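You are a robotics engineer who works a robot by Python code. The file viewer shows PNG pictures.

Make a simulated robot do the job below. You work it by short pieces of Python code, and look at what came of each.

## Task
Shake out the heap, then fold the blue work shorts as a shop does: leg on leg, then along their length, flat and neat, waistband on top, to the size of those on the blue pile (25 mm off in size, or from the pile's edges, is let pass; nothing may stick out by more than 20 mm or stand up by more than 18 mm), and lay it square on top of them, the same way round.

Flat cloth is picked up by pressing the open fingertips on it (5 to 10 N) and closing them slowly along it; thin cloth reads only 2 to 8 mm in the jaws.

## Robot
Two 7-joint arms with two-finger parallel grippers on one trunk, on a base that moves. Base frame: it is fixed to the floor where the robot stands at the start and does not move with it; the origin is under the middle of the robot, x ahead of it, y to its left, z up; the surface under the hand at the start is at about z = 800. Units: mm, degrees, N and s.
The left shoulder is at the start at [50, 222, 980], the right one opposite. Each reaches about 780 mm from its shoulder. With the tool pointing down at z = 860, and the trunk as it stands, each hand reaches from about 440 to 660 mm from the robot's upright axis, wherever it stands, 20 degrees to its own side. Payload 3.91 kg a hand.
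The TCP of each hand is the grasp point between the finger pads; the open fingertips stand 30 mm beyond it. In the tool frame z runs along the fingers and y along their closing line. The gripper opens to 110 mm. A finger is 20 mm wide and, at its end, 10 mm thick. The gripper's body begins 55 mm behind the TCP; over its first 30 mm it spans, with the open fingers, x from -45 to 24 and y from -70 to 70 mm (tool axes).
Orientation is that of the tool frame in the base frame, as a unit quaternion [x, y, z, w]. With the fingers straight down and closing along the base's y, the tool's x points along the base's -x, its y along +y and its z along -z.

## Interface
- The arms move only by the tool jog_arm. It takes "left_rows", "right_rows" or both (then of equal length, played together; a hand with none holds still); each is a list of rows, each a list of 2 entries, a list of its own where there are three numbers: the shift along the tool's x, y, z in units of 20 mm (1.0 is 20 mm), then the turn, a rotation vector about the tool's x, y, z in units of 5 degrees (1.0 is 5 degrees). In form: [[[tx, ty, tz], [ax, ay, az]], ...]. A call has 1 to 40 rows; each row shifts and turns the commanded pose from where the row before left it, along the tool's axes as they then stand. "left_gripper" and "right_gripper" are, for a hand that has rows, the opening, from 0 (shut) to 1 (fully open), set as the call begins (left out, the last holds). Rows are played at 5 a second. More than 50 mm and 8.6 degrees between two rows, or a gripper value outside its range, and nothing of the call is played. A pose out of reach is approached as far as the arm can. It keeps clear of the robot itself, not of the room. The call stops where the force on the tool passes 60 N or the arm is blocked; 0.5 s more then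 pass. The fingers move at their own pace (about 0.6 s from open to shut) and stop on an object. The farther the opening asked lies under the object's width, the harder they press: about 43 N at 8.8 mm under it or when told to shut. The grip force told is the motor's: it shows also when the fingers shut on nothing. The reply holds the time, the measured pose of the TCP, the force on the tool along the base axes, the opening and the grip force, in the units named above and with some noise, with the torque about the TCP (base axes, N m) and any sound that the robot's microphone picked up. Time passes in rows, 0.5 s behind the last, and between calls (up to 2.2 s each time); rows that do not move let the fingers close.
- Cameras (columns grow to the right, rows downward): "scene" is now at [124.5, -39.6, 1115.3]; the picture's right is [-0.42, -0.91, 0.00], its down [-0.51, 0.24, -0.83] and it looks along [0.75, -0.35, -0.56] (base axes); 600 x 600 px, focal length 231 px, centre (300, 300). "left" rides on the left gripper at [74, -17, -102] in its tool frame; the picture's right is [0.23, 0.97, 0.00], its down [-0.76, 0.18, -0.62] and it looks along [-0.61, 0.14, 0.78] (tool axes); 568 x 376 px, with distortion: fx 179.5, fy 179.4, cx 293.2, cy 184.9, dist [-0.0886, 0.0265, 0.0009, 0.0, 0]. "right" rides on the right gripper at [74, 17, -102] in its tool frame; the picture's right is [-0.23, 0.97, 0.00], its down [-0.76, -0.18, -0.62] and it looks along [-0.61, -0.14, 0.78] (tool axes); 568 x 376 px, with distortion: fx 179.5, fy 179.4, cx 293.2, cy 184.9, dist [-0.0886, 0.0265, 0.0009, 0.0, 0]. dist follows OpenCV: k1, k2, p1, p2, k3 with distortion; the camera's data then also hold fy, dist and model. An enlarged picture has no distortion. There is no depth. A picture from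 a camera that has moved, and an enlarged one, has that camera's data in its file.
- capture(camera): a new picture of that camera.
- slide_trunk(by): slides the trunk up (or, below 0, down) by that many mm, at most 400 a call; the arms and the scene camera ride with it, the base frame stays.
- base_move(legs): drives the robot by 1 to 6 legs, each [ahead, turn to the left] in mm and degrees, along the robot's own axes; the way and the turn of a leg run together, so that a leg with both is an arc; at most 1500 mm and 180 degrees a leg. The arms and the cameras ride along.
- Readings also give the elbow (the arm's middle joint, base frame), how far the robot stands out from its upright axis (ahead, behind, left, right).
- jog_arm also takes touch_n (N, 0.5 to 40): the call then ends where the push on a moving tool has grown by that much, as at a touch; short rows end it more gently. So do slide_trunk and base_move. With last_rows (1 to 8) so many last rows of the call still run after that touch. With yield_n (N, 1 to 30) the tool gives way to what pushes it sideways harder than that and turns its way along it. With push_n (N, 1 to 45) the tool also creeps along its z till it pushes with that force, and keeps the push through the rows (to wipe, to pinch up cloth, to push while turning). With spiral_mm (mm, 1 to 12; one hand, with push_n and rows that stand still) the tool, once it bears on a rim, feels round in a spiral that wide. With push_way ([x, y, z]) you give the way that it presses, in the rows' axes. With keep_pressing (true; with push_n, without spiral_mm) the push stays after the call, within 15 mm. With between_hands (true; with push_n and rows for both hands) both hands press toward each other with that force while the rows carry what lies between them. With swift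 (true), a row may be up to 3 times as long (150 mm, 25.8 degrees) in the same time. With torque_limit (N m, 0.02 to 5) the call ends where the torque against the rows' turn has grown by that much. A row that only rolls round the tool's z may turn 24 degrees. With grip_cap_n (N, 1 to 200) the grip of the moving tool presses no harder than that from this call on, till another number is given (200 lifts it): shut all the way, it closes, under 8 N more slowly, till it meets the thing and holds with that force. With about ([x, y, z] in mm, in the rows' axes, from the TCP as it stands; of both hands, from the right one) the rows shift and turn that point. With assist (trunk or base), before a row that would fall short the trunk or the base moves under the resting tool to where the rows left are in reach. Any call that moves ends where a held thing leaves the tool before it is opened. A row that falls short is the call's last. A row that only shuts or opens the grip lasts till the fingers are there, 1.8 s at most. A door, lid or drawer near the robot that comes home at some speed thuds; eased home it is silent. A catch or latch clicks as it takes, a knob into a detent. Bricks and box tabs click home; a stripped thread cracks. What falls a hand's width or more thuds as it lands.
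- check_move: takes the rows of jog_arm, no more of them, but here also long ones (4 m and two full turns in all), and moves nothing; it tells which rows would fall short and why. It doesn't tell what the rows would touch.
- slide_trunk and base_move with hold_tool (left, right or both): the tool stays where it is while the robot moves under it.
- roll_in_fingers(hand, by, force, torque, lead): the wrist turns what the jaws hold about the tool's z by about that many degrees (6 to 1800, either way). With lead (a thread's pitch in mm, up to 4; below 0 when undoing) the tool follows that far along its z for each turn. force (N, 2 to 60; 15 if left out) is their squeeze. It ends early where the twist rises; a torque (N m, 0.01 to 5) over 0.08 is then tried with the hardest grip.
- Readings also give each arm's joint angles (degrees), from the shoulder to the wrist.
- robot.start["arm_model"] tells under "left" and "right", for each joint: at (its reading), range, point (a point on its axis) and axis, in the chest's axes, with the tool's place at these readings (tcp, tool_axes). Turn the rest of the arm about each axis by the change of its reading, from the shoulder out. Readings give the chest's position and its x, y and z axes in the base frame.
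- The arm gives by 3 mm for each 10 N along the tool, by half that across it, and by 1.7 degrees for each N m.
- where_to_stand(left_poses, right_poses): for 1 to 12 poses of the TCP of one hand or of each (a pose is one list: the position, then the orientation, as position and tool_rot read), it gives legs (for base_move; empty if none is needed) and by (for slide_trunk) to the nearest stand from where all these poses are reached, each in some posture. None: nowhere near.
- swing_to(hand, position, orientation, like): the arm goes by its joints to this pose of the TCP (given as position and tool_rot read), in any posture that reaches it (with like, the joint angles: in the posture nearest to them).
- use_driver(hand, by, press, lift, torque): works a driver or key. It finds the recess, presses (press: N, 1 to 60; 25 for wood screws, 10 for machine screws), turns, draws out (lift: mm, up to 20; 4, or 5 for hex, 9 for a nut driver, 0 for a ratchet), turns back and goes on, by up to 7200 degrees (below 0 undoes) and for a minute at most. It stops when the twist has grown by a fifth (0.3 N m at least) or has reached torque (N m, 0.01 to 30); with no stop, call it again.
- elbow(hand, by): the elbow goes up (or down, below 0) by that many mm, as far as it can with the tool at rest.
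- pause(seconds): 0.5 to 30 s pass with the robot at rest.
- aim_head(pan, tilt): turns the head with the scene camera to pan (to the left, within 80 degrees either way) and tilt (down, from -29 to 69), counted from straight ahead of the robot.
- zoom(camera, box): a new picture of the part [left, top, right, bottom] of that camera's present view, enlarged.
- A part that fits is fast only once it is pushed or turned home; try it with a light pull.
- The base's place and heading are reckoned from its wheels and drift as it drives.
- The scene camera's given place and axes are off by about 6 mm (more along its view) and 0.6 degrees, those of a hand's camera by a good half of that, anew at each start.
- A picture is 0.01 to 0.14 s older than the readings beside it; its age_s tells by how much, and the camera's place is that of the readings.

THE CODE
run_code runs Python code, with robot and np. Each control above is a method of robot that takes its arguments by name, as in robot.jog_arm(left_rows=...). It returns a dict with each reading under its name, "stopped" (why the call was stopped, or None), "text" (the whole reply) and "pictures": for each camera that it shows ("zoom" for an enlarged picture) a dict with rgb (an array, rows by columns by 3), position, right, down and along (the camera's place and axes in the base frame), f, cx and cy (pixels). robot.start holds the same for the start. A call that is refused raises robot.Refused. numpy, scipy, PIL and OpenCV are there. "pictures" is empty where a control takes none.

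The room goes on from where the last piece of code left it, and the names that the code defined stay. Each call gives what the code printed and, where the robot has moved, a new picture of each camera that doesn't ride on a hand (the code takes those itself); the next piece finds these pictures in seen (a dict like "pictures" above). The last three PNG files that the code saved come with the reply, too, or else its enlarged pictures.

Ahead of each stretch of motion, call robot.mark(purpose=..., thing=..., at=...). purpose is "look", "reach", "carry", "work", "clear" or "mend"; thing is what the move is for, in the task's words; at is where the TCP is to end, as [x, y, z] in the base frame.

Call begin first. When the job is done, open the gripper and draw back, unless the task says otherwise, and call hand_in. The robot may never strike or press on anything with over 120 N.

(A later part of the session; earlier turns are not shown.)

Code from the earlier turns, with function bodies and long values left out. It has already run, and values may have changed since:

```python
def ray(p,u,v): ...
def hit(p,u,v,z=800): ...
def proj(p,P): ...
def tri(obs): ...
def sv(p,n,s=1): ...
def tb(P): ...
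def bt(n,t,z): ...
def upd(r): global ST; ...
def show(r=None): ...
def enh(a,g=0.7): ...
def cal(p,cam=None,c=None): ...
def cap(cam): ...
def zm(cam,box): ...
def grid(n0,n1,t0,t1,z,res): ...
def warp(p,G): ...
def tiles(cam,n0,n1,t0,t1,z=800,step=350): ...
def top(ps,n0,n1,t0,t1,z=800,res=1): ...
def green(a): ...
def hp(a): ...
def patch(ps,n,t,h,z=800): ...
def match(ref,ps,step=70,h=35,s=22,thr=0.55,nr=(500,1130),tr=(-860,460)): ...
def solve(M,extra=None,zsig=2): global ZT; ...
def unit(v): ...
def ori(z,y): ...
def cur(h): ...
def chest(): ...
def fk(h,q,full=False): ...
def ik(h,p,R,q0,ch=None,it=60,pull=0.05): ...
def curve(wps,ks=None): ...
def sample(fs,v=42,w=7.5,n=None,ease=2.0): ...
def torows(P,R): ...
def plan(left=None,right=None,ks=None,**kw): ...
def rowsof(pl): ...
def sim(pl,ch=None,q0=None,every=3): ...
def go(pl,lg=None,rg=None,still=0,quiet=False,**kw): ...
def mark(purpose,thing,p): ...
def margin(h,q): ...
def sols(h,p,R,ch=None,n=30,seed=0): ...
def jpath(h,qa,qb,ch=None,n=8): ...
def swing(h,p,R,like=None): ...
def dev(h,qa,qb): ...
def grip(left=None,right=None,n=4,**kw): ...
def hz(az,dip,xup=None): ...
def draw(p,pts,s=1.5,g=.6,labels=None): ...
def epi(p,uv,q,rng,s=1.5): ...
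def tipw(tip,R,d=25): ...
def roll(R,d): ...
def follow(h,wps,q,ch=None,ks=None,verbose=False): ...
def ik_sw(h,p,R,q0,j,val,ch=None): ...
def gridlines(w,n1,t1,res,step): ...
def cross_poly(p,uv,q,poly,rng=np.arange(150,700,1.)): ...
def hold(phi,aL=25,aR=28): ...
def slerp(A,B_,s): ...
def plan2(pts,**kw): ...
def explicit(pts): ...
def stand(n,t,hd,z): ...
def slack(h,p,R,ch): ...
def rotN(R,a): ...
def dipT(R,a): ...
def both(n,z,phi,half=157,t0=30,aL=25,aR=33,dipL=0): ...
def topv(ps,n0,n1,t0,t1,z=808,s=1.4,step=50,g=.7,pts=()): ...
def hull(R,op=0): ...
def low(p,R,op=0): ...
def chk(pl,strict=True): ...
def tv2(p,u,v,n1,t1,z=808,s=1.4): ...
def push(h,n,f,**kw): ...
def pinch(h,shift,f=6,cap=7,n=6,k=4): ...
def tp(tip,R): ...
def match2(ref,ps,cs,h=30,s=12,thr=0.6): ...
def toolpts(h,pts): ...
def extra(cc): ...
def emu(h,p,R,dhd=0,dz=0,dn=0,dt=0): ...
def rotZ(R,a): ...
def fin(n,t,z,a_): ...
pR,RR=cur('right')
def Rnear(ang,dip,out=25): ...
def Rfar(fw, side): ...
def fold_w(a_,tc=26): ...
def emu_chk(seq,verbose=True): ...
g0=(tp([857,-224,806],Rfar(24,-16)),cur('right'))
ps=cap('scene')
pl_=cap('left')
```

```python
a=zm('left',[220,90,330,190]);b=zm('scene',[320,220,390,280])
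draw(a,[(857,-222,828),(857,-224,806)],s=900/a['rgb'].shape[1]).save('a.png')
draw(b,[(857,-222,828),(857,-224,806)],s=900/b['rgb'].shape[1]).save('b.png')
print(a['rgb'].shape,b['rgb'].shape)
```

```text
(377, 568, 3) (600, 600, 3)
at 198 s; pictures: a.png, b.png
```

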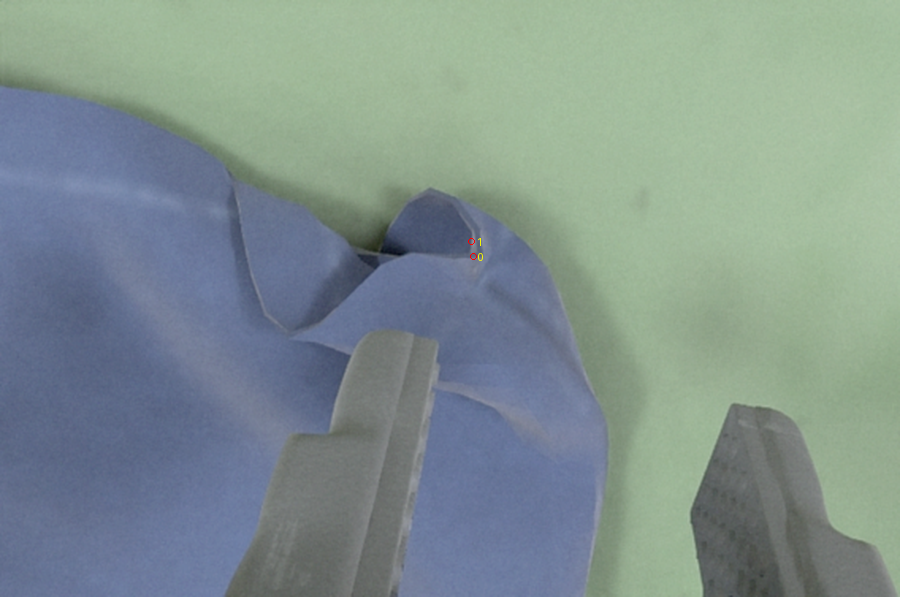

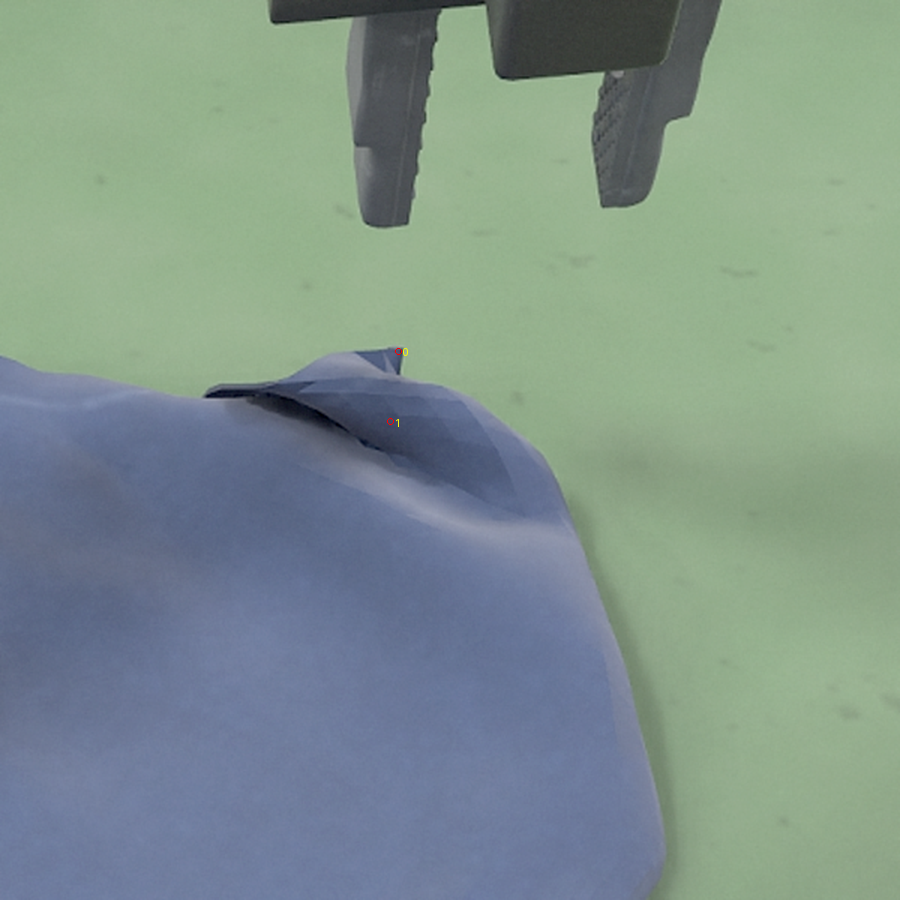

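```python
def fold_w2(a_,yaw=0,k0=.16):
    far,near=fold_w(a_)
    tip=far[0]+30*far[1][:,2]
    return tp(tip,rotZ(far[1],yaw)),near
g0=tp([857,-224,806],Rfar(24,-16))
E0={};E1=dict(dhd=35)
seq=[((g0,cur('right')),E0),(fold_w2(10),E0),(fold_w2(45),E0),(fold_w2(90),E0),(fold_w2(90),dict(dhd=17)),(fold_w2(90),E1),(fold_w2(120,8),E1),(fold_w2(150,18),E1),(fold_w2(178,25),E1)]
for w,e in seq: print(e,w[0][0].round(0),w[0][1][:,2].round(2),w[1][0].round(0),w[1][1][:,2].round(2),w[1][1][:,1].round(2),low(*w[0]),low(*w[1]))
emu_chk(seq)
print(cur('right'))
```

```text
{} [ 845. -216.  833.] [ 0.39 -0.25 -0.88] [ 449. -116.  879.] [ 0.56 -0.42 -0.71] [-0.79 -0.01 -0.62] (800, 855) (848, 866)
{} [ 858. -244.  886.] [ 0.47 -0.33 -0.82] [ 452. -109.  868.] [ 0.53 -0.38 -0.76] [-0.85 -0.16 -0.5 ] (853, 899) (836, 865)
{} [ 858. -137. 1012.] [ 0.47 -0.33 -0.82] [451. -63. 928.] [ 0.57 -0.18 -0.8 ] [-0.66 -0.67 -0.32] (980, 1025) (896, 937)
{} [ 858.   44. 1085.] [ 0.47 -0.33 -0.82] [453.  18. 964.] [ 0.5  -0.02 -0.87] [-0.09 -1.   -0.03] (1053, 1098) (933, 988)
{'dhd': 17} [ 858.   44. 1085.] [ 0.47 -0.33 -0.82] [453.  18. 964.] [ 0.5  -0.02 -0.87] [-0.09 -1.   -0.03] (1053, 1098) (933, 988)
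{'dhd': 35} [ 858.   44. 1085.] [ 0.47 -0.33 -0.82] [453.  18. 964.] [ 0.5  -0.02 -0.87] [-0.09 -1.   -0.03] (1053, 1098) (933, 988)
{'dhd': 35} [ 857.  170. 1052.] [ 0.51 -0.26 -0.82] [453.  77. 949.] [ 0.51  0.08 -0.85] [ 0.36 -0.92  0.13] (1019, 1065) (917, 969)
{'dhd': 35} [855. 271. 967.] [ 0.55 -0.17 -0.82] [453. 122. 908.] [ 0.5   0.23 -0.83] [ 0.73 -0.63  0.27] (934, 980) (875, 923)
{'dhd': 35} [855. 339. 847.] [ 0.57 -0.1  -0.82] [456. 151. 852.] [ 0.4   0.4  -0.82] [ 0.92 -0.22  0.33] (814, 860) (819, 863)
38 rows: every row is in reach
left 0 [ 835. -226.  915.] [  69.    6.  -55.   34.   44.  -74. -129.] 0.0 0.0 [ 615.   34. 1113.]
left 4 [ 857. -243.  877.] [  62.   10.  -61.   40.   36.  -52. -118.] 0.0 0.0 [ 613.   58. 1079.]
left 8 [ 858. -170.  986.] [  65.   31.  -60.   73.   44.  -70. -113.] 0.0 0.0 [ 654.  156. 1105.]
left 12 [ 858.  -61. 1048.] [  66.   51.  -57.   93.   55.  -75. -115.] 0.0 0.0 [ 656.  259. 1138.]
left 16 [ 856.   28. 1085.] [  67.   68.  -55.  101.   68.  -73. -122.] 0.0 0.0 [ 630.  336. 1170.]
left 20 [ 837. -126. 1085.] [  76.   44.  -63.   87.   65.  -74. -127.] 0.0 0.0 [ 669.  218. 1163.]
left 24 [ 782. -270. 1085.] [  82.   22.  -69.   69.   67.  -70. -135.] 0.0 0.0 [ 660.  100. 1178.]
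left 28 [ 786. -275. 1070.] [  83.   22.  -73.   66.   70.  -66. -138.] 0.0 0.0 [ 660.   97. 1178.]
left 32 [ 850. -182. 1016.] [  77.   36.  -75.   72.   69.  -59. -136.] 0.0 0.0 [ 669.  171. 1157.]
left 36 [ 897. -113.  912.] [  68.   40.  -78.   64.   67.  -46. -136.] 0.0 0.0 [ 660.  200. 1121.]
left 38 [915. -88. 847.] [  62.   37.  -79.   53.   70.  -37. -140.] 0.0 0.0 [ 652.  190. 1095.]
right 0 [ 449. -116.  879.] [  84.  -13. -131.  120.   38.  -98.   31.] 0.0 0.0 [ 400. -275. 1166.]
right 4 [ 452. -110.  868.] [  79.   -9. -127.  118.   35.  -97.   15.] 0.0 0.0 [ 388. -292. 1141.]
right 8 [451. -77. 914.] [  85.   -9. -121.  126.   38.  -94.  -11.] 0.0 0.0 [ 393. -296. 1171.]
right 12 [451. -29. 946.] [  89.  -12. -114.  127.   44.  -89.  -38.] 0.0 0.0 [ 402. -278. 1198.]
right 16 [452.  13. 964.] [  91.  -17. -107.  122.   53.  -86.  -63.] 0.0 0.0 [ 410. -252. 1210.]
right 20 [441. -45. 964.] [  91.  -10. -108.  128.   54.  -91.  -52.] 0.0 0.0 [ 398. -291. 1208.]
right 24 [416. -98. 964.] [  94.   -3. -111.  135.   56.  -94.  -38.] 0.0 0.0 [ 384. -320. 1221.]
right 28 [419. -94. 957.] [  98.   -8. -114.  133.   58.  -90.  -44.] 0.0 0.0 [ 392. -299. 1240.]
right 32 [449. -52. 931.] [  95.  -14. -118.  125.   49.  -84.  -70.] 0.0 0.0 [ 404. -271. 1223.]
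right 36 [471. -23. 882.] [  84.  -13. -124.  118.   34.  -76.  -98.] 0.0 0.0 [ 400. -277. 1169.]
right 38 [480. -14. 852.] [  78.   -9. -126.  113.   26.  -68. -114.] 0.0 0.0 [ 389. -290. 1139.]
(array([ 449.14974839, -115.84918438,  878.6       ]), array([[-0.25286617, -0.78782302,  0.56159914],
       [-0.90833308, -0.0065647 , -0.41819602],
       [ 0.33315118, -0.61586671, -0.71394572]]))
at 198 s; pictures: scene
```

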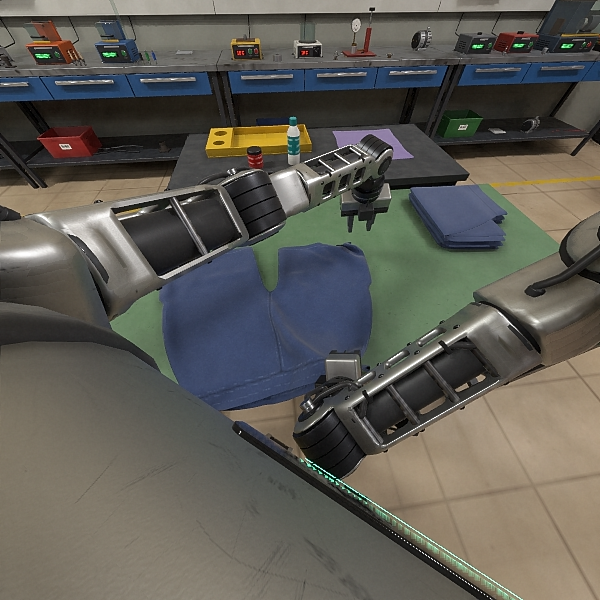

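```python
for yw in (0,25,45):
    seq=[((g0,cur('right')),E0),(fold_w2(10),E0),(fold_w2(45),E0),(fold_w2(90),E0),(fold_w2(120,yw/3),E0),(fold_w2(150,yw*2/3),E0),(fold_w2(178,yw),E0)]
    emu_chk(seq,verbose=(yw==0))
```

```text
38 rows: left hand would fall short: row 35, 36, 37, 38 (row 35: joint 7 at its end (1 is at the shoulder); short by 4.0 mm and 0.0 degrees; another posture of the arm reaches the last pose; with assist the robot looks for a place from which the rows are in reach)
right hand would fall short: row 24, 25, 26, 27, 28, 29, 30, 31, 32, 33, 34, 35, 36, 37, 38 (row 24: the arm would meet the robot's body; short by 5.0 mm and 2.0 degrees; no clear posture reaches the last pose from here; it does with the base -100.0 mm ahead and 0.0 to the left; it does with the tool turned by [6.0, 12.0, 7.0] degrees about the base axes; with assist the robot looks for a place from which the rows are in reach)
left 0 [ 835. -226.  915.] [  69.    6.  -55.   34.   44.  -74. -129.] 0.0 0.0 [ 615.   34. 1113.]
left 4 [ 851. -226.  844.] [  60.   10.  -61.   38.   37.  -52. -118.] 0.0 0.0 [ 608.   62. 1068.]
left 8 [ 858. -220.  931.] [  64.   19.  -62.   57.   40.  -62. -114.] 0.0 0.0 [ 637.  100. 1092.]
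left 12 [ 858. -151. 1002.] [  67.   35.  -61.   78.   47.  -71. -112.] 0.0 0.0 [ 660.  176. 1117.]
left 16 [ 858.  -72. 1049.] [  69.   50.  -60.   91.   56.  -74. -113.] 0.0 0.0 [ 659.  251. 1144.]
left 20 [ 858.   14. 1081.] [  70.   66.  -59.  100.   66.  -73. -119.] 0.0 0.0 [ 636.  325. 1171.]
left 24 [ 858.  106. 1076.] [  65.   82.  -59.  104.   76.  -64. -128.] 0.0 0.0 [ 589.  392. 1195.]
left 28 [ 858.  194. 1040.] [  58.   96.  -64.  102.   87.  -49. -141.] 0.0 0.0 [ 541.  432. 1224.]
left 32 [858. 267. 978.] [  55.  101.  -76.   95.  101.  -34. -160.] 0.0 0.0 [ 523.  442. 1235.]
left 36 [858. 324. 896.] [  91.   98. -122.   82.  117.  -27. -172.] 0.2 12.7 [ 526.  442. 1198.]
left 37 [858. 336. 872.] [ 121.  100. -147.   77.  117.  -29. -172.] 26.2 17.9 [ 523.  441. 1173.]
left 38 [858. 346. 847.] [ 145.  113. -147.   72.  102.  -41. -172.] 89.9 24.9 [ 497.  439. 1112.]
right 0 [ 449. -116.  879.] [  84.  -13. -131.  120.   38.  -98.   31.] 0.0 0.0 [ 400. -275. 1166.]
right 4 [ 450. -115.  875.] [  78.   -8. -127.  119.   33. -101.   22.] 0.0 0.0 [ 387. -294. 1138.]
right 8 [452. -97. 884.] [  79.   -7. -124.  121.   34.  -97.    0.] 0.0 0.0 [ 385. -301. 1141.]
right 12 [451. -69. 923.] [  84.   -8. -118.  127.   37.  -95.  -18.] 0.0 0.0 [ 391. -299. 1168.]
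right 16 [451. -34. 947.] [  88.  -11. -113.  127.   44.  -90.  -38.] 0.0 0.0 [ 399. -285. 1189.]
right 20 [453.   5. 963.] [  90.  -15. -108.  123.   51.  -86.  -58.] 0.0 0.0 [ 407. -262. 1203.]
right 24 [453.  47. 960.] [  89.  -21. -107.  118.   51.  -85.  -77.] 0.0 0.0 [ 414. -231. 1197.]
right 26 [453.  68. 952.] [  84.  -23. -108.  116.   48.  -85.  -88.] 4.3 0.6 [ 414. -222. 1177.]
right 27 [453.  78. 948.] [  81.  -23. -108.  115.   45.  -86.  -95.] 6.1 0.8 [ 412. -221. 1160.]
right 28 [453.  87. 943.] [  77.  -23. -108.  113.   42.  -86. -101.] 6.2 0.8 [ 409. -218. 1144.]
right 29 [453.  95. 937.] [  74.  -23. -109.  112.   39.  -86. -108.] 5.5 0.7 [ 406. -216. 1128.]
right 30 [453. 103. 930.] [  71.  -23. -109.  111.   37.  -85. -114.] 4.2 0.5 [ 402. -213. 1115.]
right 32 [453. 118. 913.] [  66.  -23. -111.  109.   33.  -81. -125.] 1.1 0.1 [ 395. -209. 1095.]
right 36 [454. 142. 874.] [  62.  -22. -115.  102.   30.  -68. -146.] 0.0 0.0 [ 387. -207. 1077.]
right 38 [456. 151. 852.] [  62.  -23. -118.   98.   31.  -58. -155.] 0.0 0.0 [ 386. -207. 1076.]
38 rows: right hand would fall short: row 24, 25, 26, 27, 28, 29, 30, 31, 32, 33, 34, 35, 36, 37, 38 (row 24: the arm would meet the robot's body; short by 5.0 mm and 2.0 degrees; no clear posture reaches the last pose from here; it does with the base -100.0 mm ahead and 0.0 to the left; it does with the tool turned by [6.0, 12.0, 7.0] degrees about the base axes; with assist the robot looks for a place from which the rows are in reach)
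38 rows: right hand would fall short: row 24, 25, 26, 27, 28, 29, 30, 31, 32, 33, 34, 35, 36, 37, 38 (row 24: the arm would meet the robot's body; short by 5.0 mm and 2.0 degrees; no clear posture reaches the last pose from here; it does with the base -100.0 mm ahead and 0.0 to the left; it does with the tool turned by [6.0, 12.0, 7.0] degrees about the base axes; with assist the robot looks for a place from which the rows are in reach)
at 198 s; pictures: scene
```

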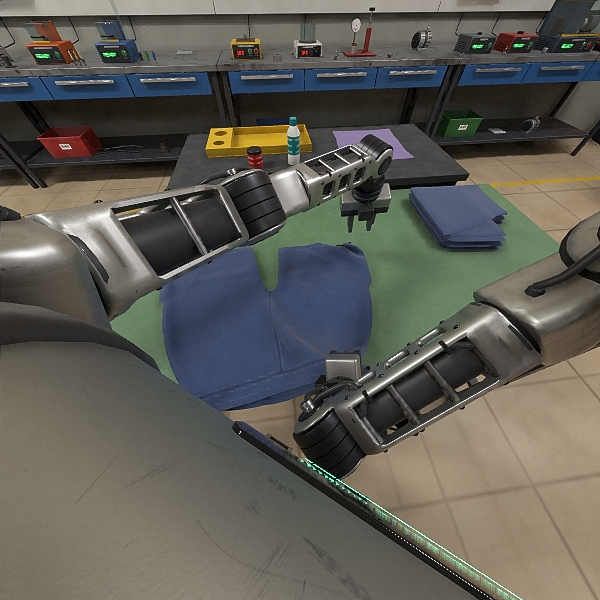

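```python
Rg=Rfar(24,-13)
g0=tp([858,-224,809],Rg)
print(low(*g0,26))
mark('reach','right hem corner of the blue work shorts',g0[0])
pl=plan(left=[tp([851,-224,840],Rg),g0],v=14,ease=1.5);chk(pl)
r=go(pl,lg=26/110,still=1)
a=zm('left',[220,90,380,230]);b=zm('scene',[320,220,390,280])
draw(a,[],s=900/a['rgb'].shape[1]).save('a.png')
draw(b,[],s=900/b['rgb'].shape[1]).save('b.png')
```

```text
(801, 862)
8 rows: every row is in reach
left at [ 846.5 -218.   839.4] err [ 0.5 -0.2  3.6] 0.5 F [-0.1, 1.5, 8.4] open 25.6 grip 0.1 q [  60.    6.  -56.   33.   35.  -57. -121.]
rows 9 t 200.4 stopped None ["left joints allow a turn about the tool's z of: [50.0, -310.0]"]
at 200 s; pictures: scene, a.png, b.png
```

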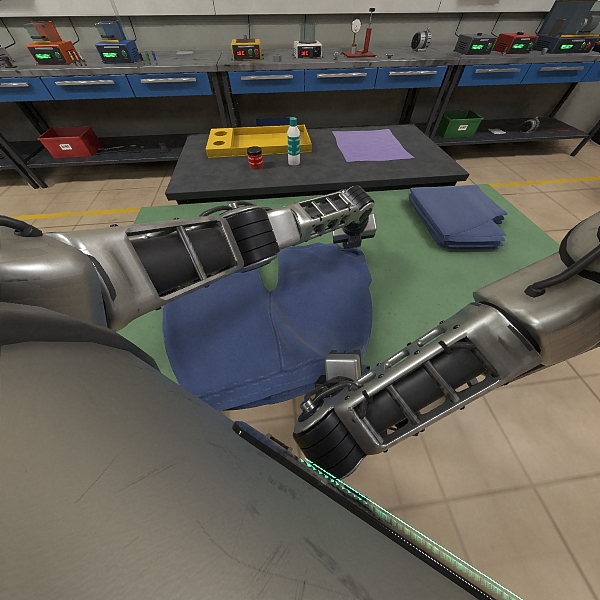

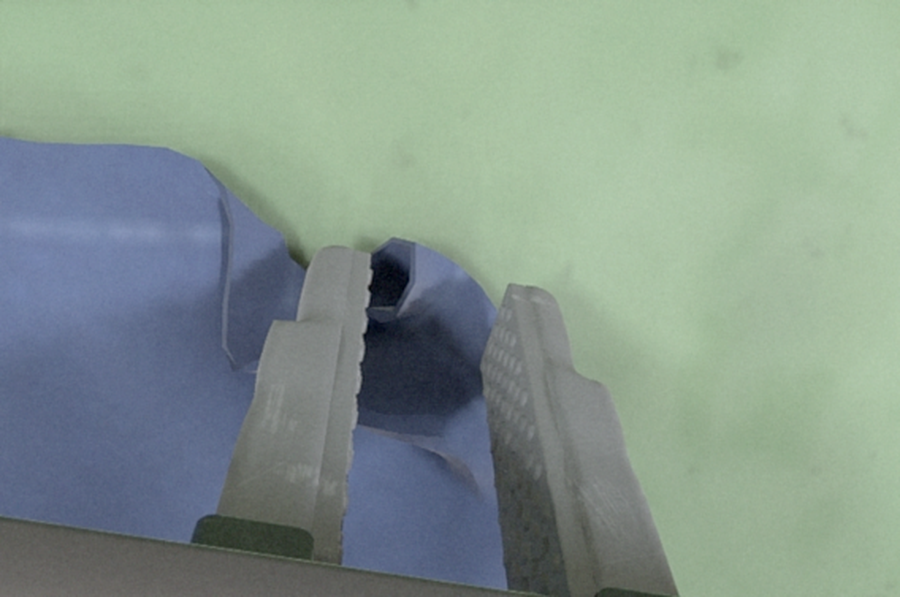

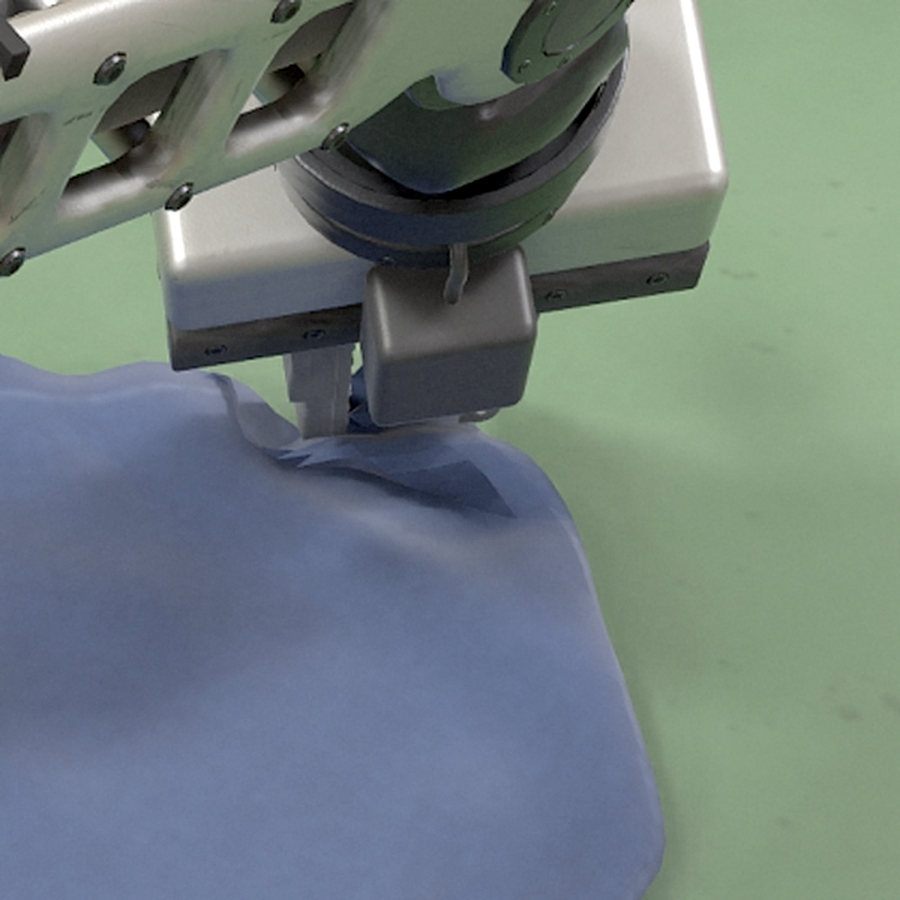

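```python
r=grip(left=0,n=3)
a=zm('left',[220,90,380,230])
draw(a,[],s=900/a['rgb'].shape[1]).save('a.png')
```

```text
left at [ 847.  -218.2  838. ] F [0.6, -0.9, 5.0] open 1.3 grip 42.9
t 201.7 None ['left_mean force: [0.31, -0.13, 5.77]', 'right_mean force: [-1.19, 0.97, -0.05]']
at 202 s; pictures: scene, a.png
```

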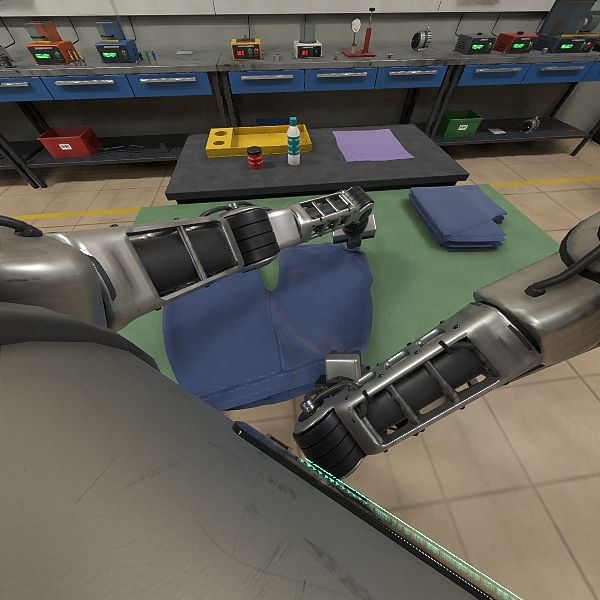

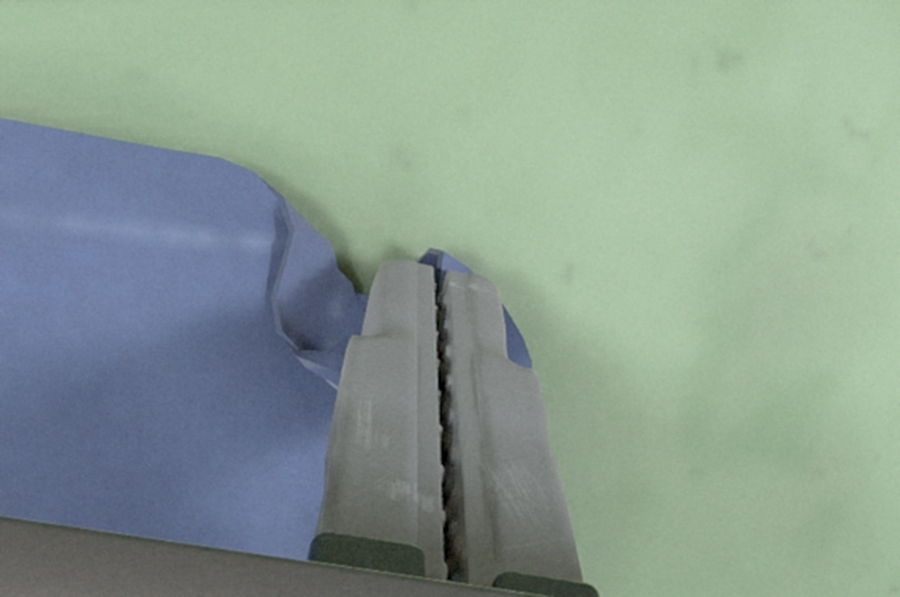

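```python
w1=tp([866,-256,848],Rfar(28,-20))
mark('work','right leg of the blue work shorts',w1[0])
pl=plan(left=[tp([860,-232,826],Rfar(25,-15)),w1],v=12,ease=1.5);chk(pl)
r=go(pl)
a=zm('left',[150,70,400,250]);b=zm('scene',[300,210,400,300])
draw(a,[],s=900/a['rgb'].shape[1]).save('a.png')
draw(b,[],s=900/b['rgb'].shape[1]).save('b.png')
```

```text
6 rows: every row is in reach
left at [ 852.2 -244.9  871.1] err [-0.4  1.9 -2.1] 0.7 F [1.4, 0.3, 1.2] open 1.3 grip 42.8 q [  61.    7.  -55.   37.   34.  -54. -120.]
rows 6 t 203.4 stopped None ["left joints allow a turn about the tool's z of: [60.0, -320.0]"]
at 203 s; pictures: scene, a.png, b.png
```

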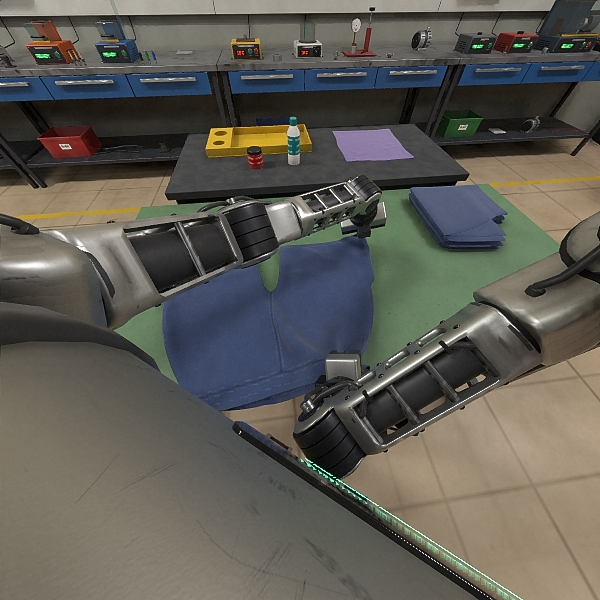

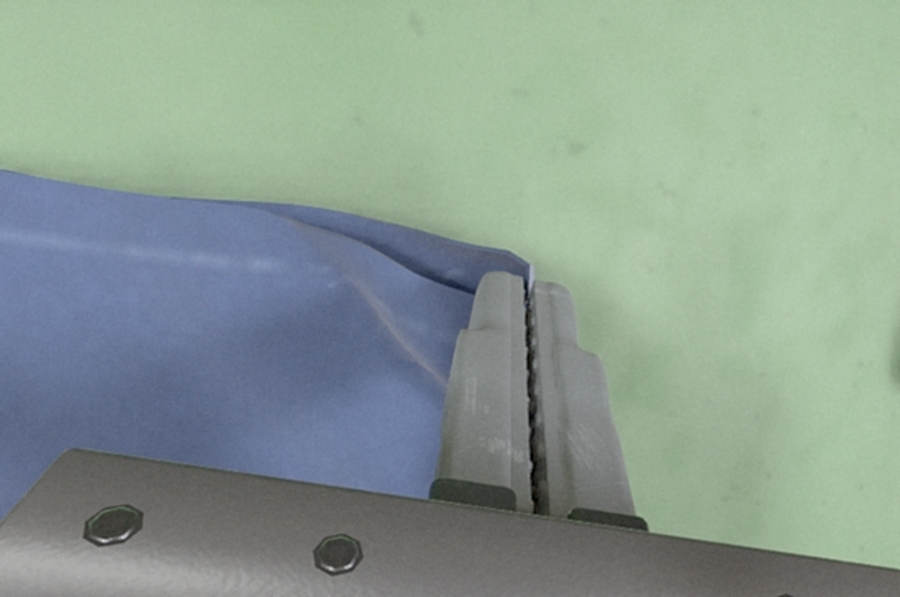

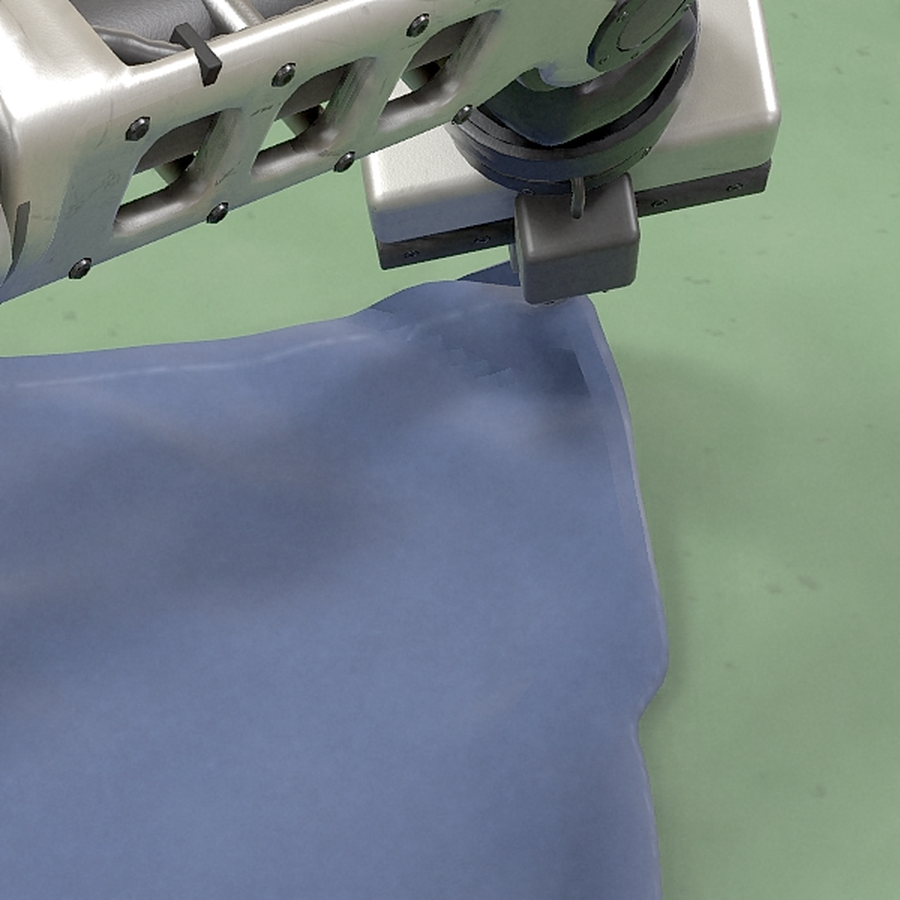

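```python
ps=tiles('scene',400,950,-330,400,z=806,step=380)
topv(ps,380,1000,-400,450,z=805,s=1.2).save('a.png')
pl_=cap('left');pr_=cap('right')
draw(pl_,[],s=1.8).save('b.png');draw(pr_,[],s=1.8).save('c.png')
```

```text
at 203 s; pictures: a.png, b.png, c.png
```

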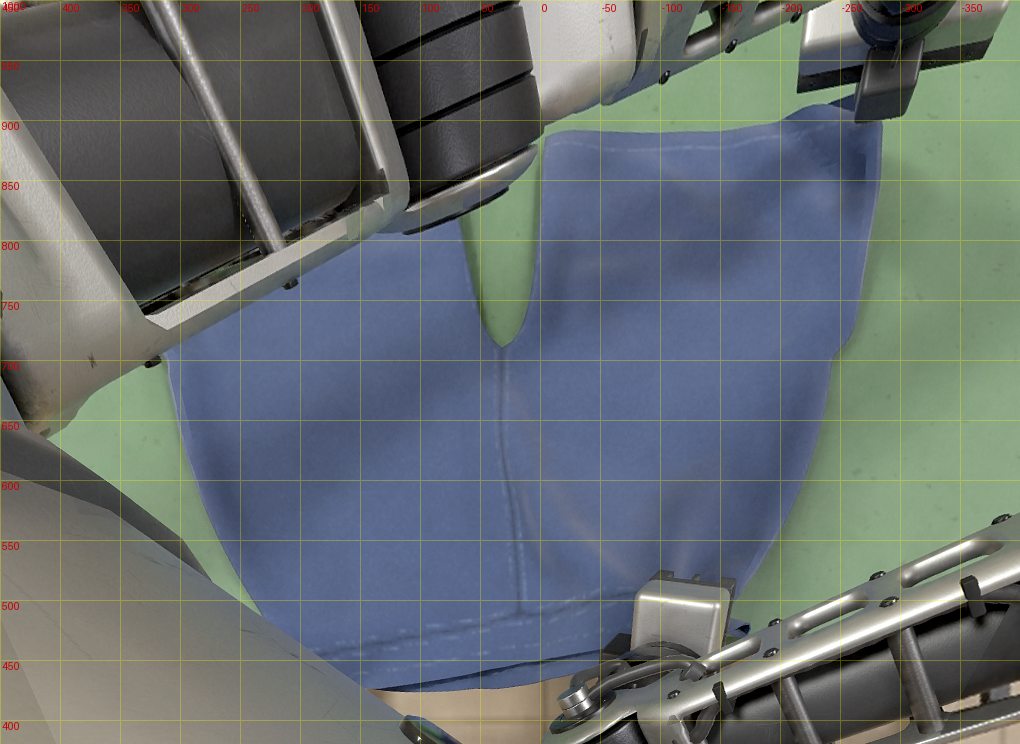

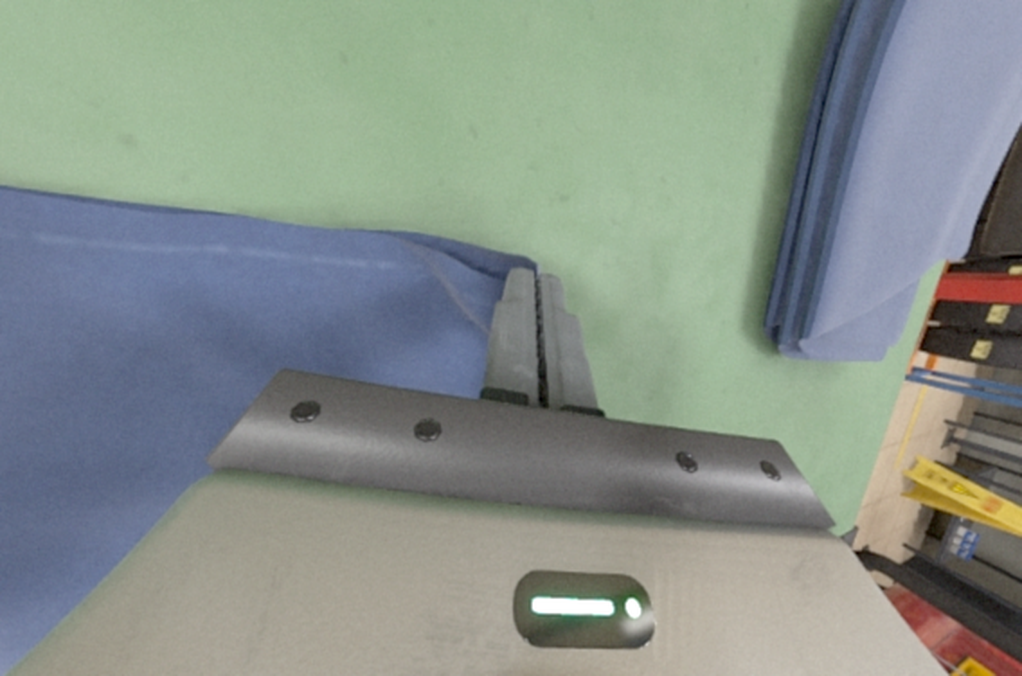

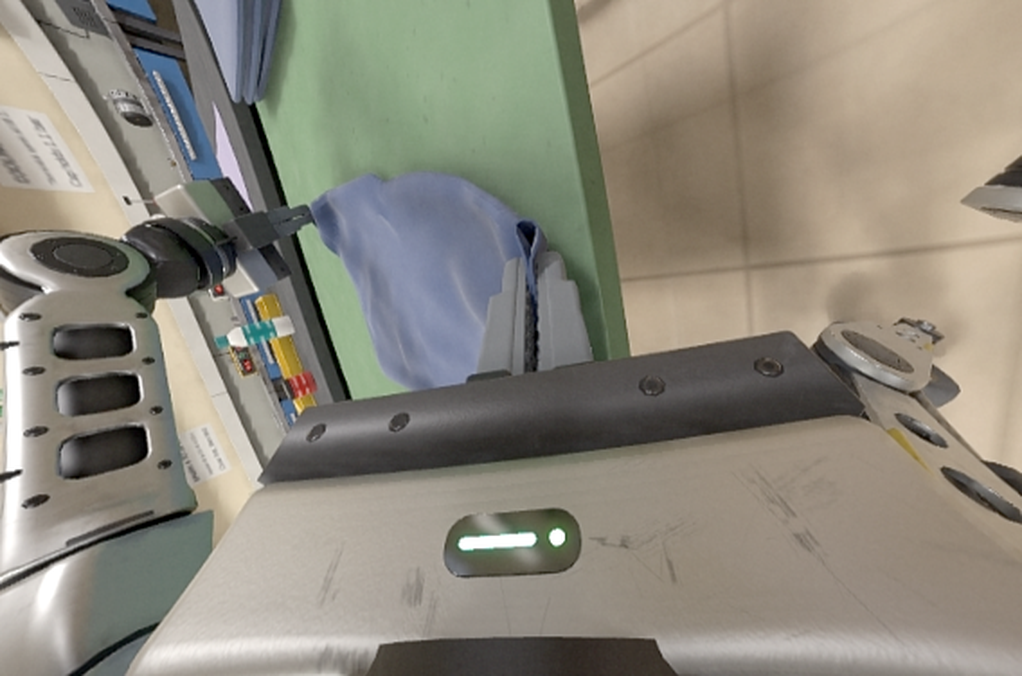

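```python
def fold_w3(a_,yaw=0):
    c,s=np.cos(np.radians(a_)),np.sin(np.radians(a_));m=min(1,abs(s)*1.5)
    kn=1-0.13*m;kf=1-0.08*m
    near=tp([468,18-146*c*kn,820+146*s*kn*.97],Rnear(a_*0.94,58+12*min(1,a_/90),25-15*s))
    far=tp([872,36-302*c*kf,808+302*s*kf*.97],rotZ(Rfar(30,-22),yaw))
    return far,near
W=[fold_w3(a) for a in(25,45,68,90)]
for w in W: print((w[0][0]+30*w[0][1][:,2]).round(0),(w[1][0]+30*w[1][1][:,2]).round(0),np.linalg.norm(w[0][0]+30*w[0][1][:,2]-w[1][0]-30*w[1][1][:,2]).round())
pl=plan(left=[w[0] for w in W],right=[w[1] for w in W],ks=[0,.2,.44,.72,1],v=30,w=7,ease=2.5);chk(pl)
mark('work','right leg of the blue work shorts, folded onto the left leg',W[-1][0][0])
r=go(pl)
pl_=cap('left');pr_=cap('right')
draw(pl_,[],s=1.8).save('b.png');draw(pr_,[],s=1.8).save('c.png')
```

```text
[ 872. -224.  926.] [ 468. -103.  875.] 425.0
[ 872. -160.  999.] [468. -72. 907.] 424.0
[ 872.  -68. 1058.] [468. -30. 934.] 424.0
[ 872.   36. 1078.] [468.  18. 943.] 426.0
17 rows: every row is in reach
left at [ 859.4   45.  1102.4] err [ 1.6 -0.9  0.4] 0.2 F [1.4, -1.1, 1.2] open 1.3 grip 43.4 q [  56.   65.  -36.  101.   65.  -82. -126.]
right at [453.1  17.9 969. ] err [ 0.  -0.6 -0.2] 0.3 F [-0.3, 1.7, -1.3] open 3.2 grip 43.4 q [  96.  -18. -108.  122.   55.  -81.  -62.]
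rows 17 t 207.4 stopped None ["left joints allow a turn about the tool's z of: [50.0, -340.0]", "right joints allow a turn about the tool's z of: [140.0, -110.0]"]
at 208 s; pictures: scene, b.png, c.png
```

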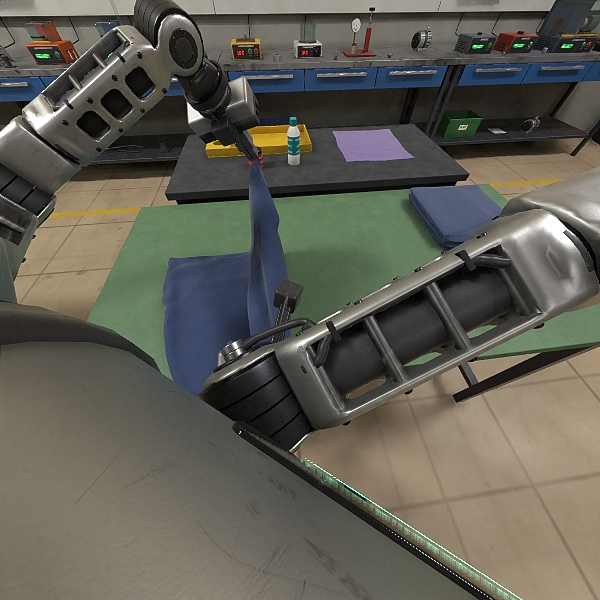

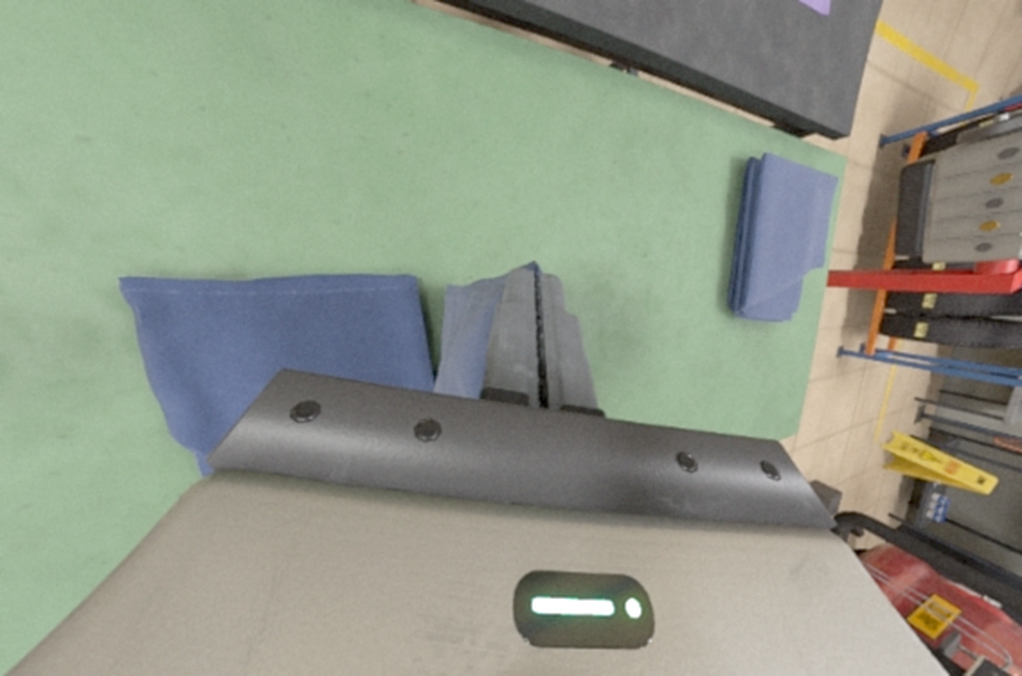

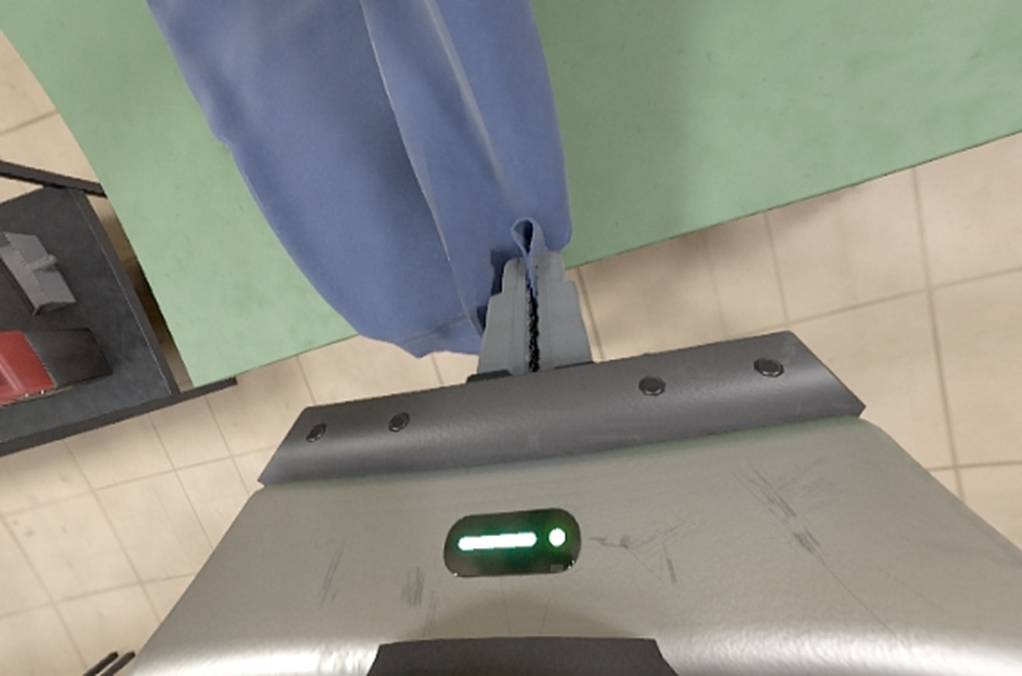

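```python
r=upd(robot.base_move(legs=[[0,35]],hold_tool='both'));show()
print([x for x in r['text'].split('\n') if x.split(':')[0] not in robot.start])
r=upd(robot.aim_head(pan=8,tilt=52))
pl_=cap('left');pr_=cap('right')
draw(pl_,[],s=1.8).save('b.png');draw(pr_,[],s=1.8).save('c.png')
```

```text
t 213.9 stopped None
left ntz [ 859.7   44.9 1102.5] rot [0.924, -0.235, 0.216, 0.21] F [0.7, 1.3, 1.2] open 1.3 grip 43.6 q [78.7, 6.5, -53.4, 56.4, 56.1, -76.5, -145.0] elb [ 552.  270. 1163.]
right ntz [452.9  18.4 969.3] rot [0.936, -0.239, 0.254, 0.047] F [-2.7, -0.8, 0.4] open 3.2 grip 42.7 q [95.0, -0.8, -111.8, 138.1, 58.5, -95.8, -32.6] elb [ 554. -169. 1228.]
base nt [210.  32.] -23.4 chest [203.0, -53.8, 1209.7] out [690.0, 290.0, 320.0, 290.0] head [28.0, 55.0]
[]
at 215 s; pictures: scene, b.png, c.png
```

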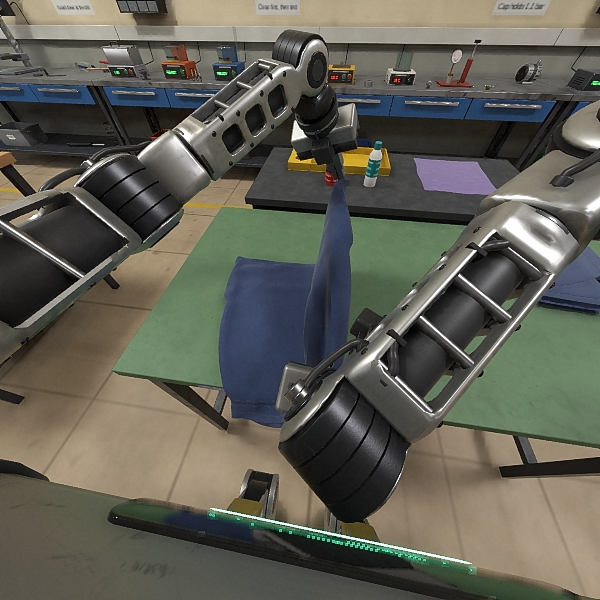

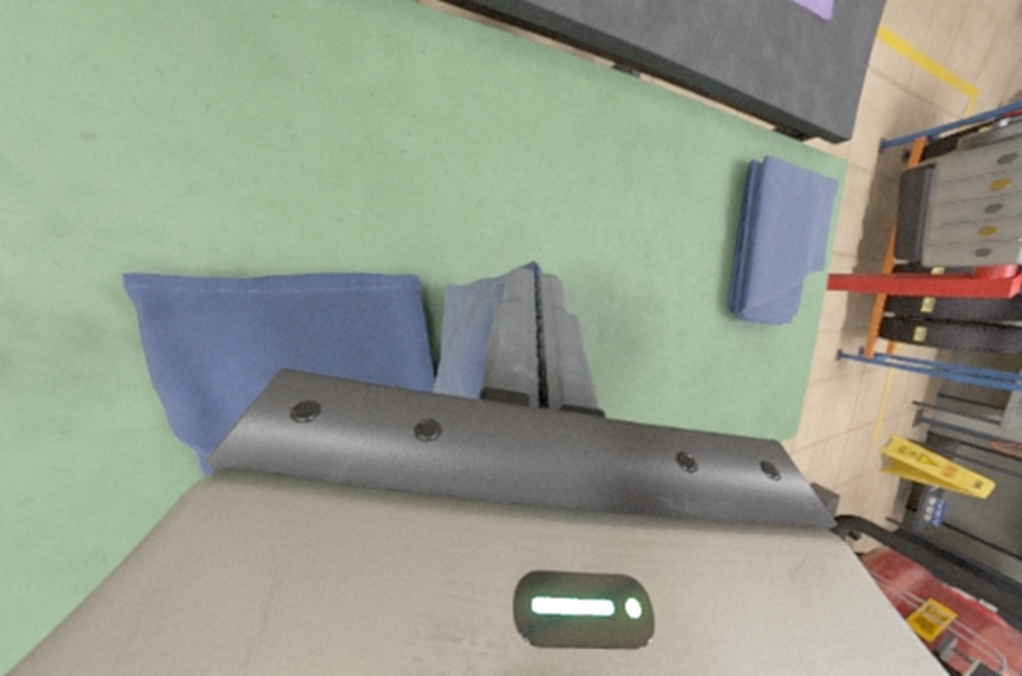

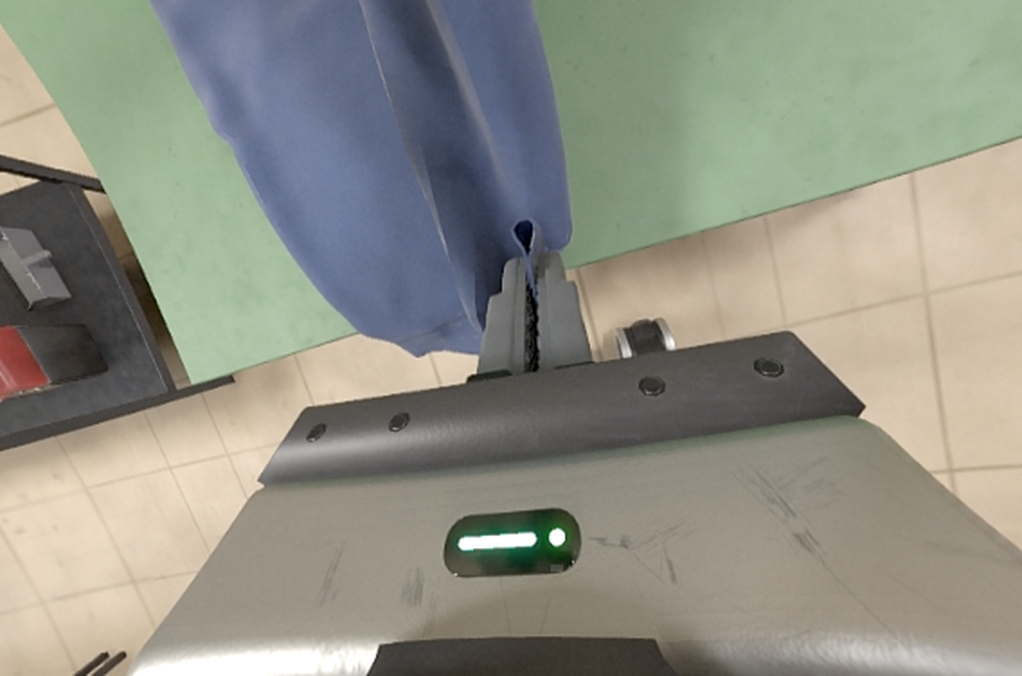

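```python
ps=tiles('scene',400,950,-100,400,z=803,step=300)
topv(ps,360,1000,-150,450,z=804,s=1.5).save('a.png')
W=[fold_w3(a,y) for a,y in((112,10),(135,20),(155,28),(168,32))]
pl=plan(left=[w[0] for w in W],right=[w[1] for w in W],ks=[0,.28,.57,.83,1],v=26,w=7,ease=2.5);chk(pl,False);sim(pl,every=4)
```

```text
17 rows: every row is in reach
left 0 [ 860.   45. 1102.] [  79.    7.  -55.   57.   58.  -76. -144.] 0.0 0.0 [ 552.  273. 1166.]
left 4 [ 857.  115. 1092.] [  79.   19.  -61.   67.   62.  -74. -137.] 0.0 0.0 [ 541.  335. 1164.]
left 8 [ 856.  207. 1048.] [  75.   32.  -65.   73.   62.  -68. -131.] 0.0 0.0 [ 513.  395. 1151.]
left 12 [855. 279. 977.] [  69.   39.  -69.   72.   59.  -59. -126.] 0.0 0.0 [ 488.  425. 1130.]
left 16 [855. 323. 897.] [  63.   39.  -73.   64.   56.  -48. -123.] 0.0 0.0 [ 478.  425. 1104.]
left 17 [855. 325. 892.] [  63.   39.  -73.   63.   56.  -48. -123.] 0.0 0.0 [ 478.  424. 1103.]
right 0 [453.  18. 969.] [  96.   -1. -112.  138.   59.  -95.  -32.] 0.0 0.0 [ 554. -166. 1235.]
right 4 [453.  50. 964.] [ 100.   -8. -114.  133.   60.  -89.  -43.] 0.0 0.0 [ 547. -134. 1251.]
right 8 [453.  90. 944.] [  97.  -13. -116.  127.   54.  -86.  -62.] 0.0 0.0 [ 542. -107. 1236.]
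right 12 [453. 123. 912.] [  89.  -14. -120.  122.   42.  -83.  -84.] 0.0 0.0 [ 542. -102. 1195.]
right 16 [454. 144. 875.] [  79.  -10. -122.  117.   30.  -77. -105.] 0.0 0.0 [ 540. -123. 1144.]
right 17 [455. 145. 873.] [  77.   -9. -122.  116.   29.  -77. -108.] 0.0 0.0 [ 539. -130. 1134.]
at 215 s; pictures: scene, a.png
```

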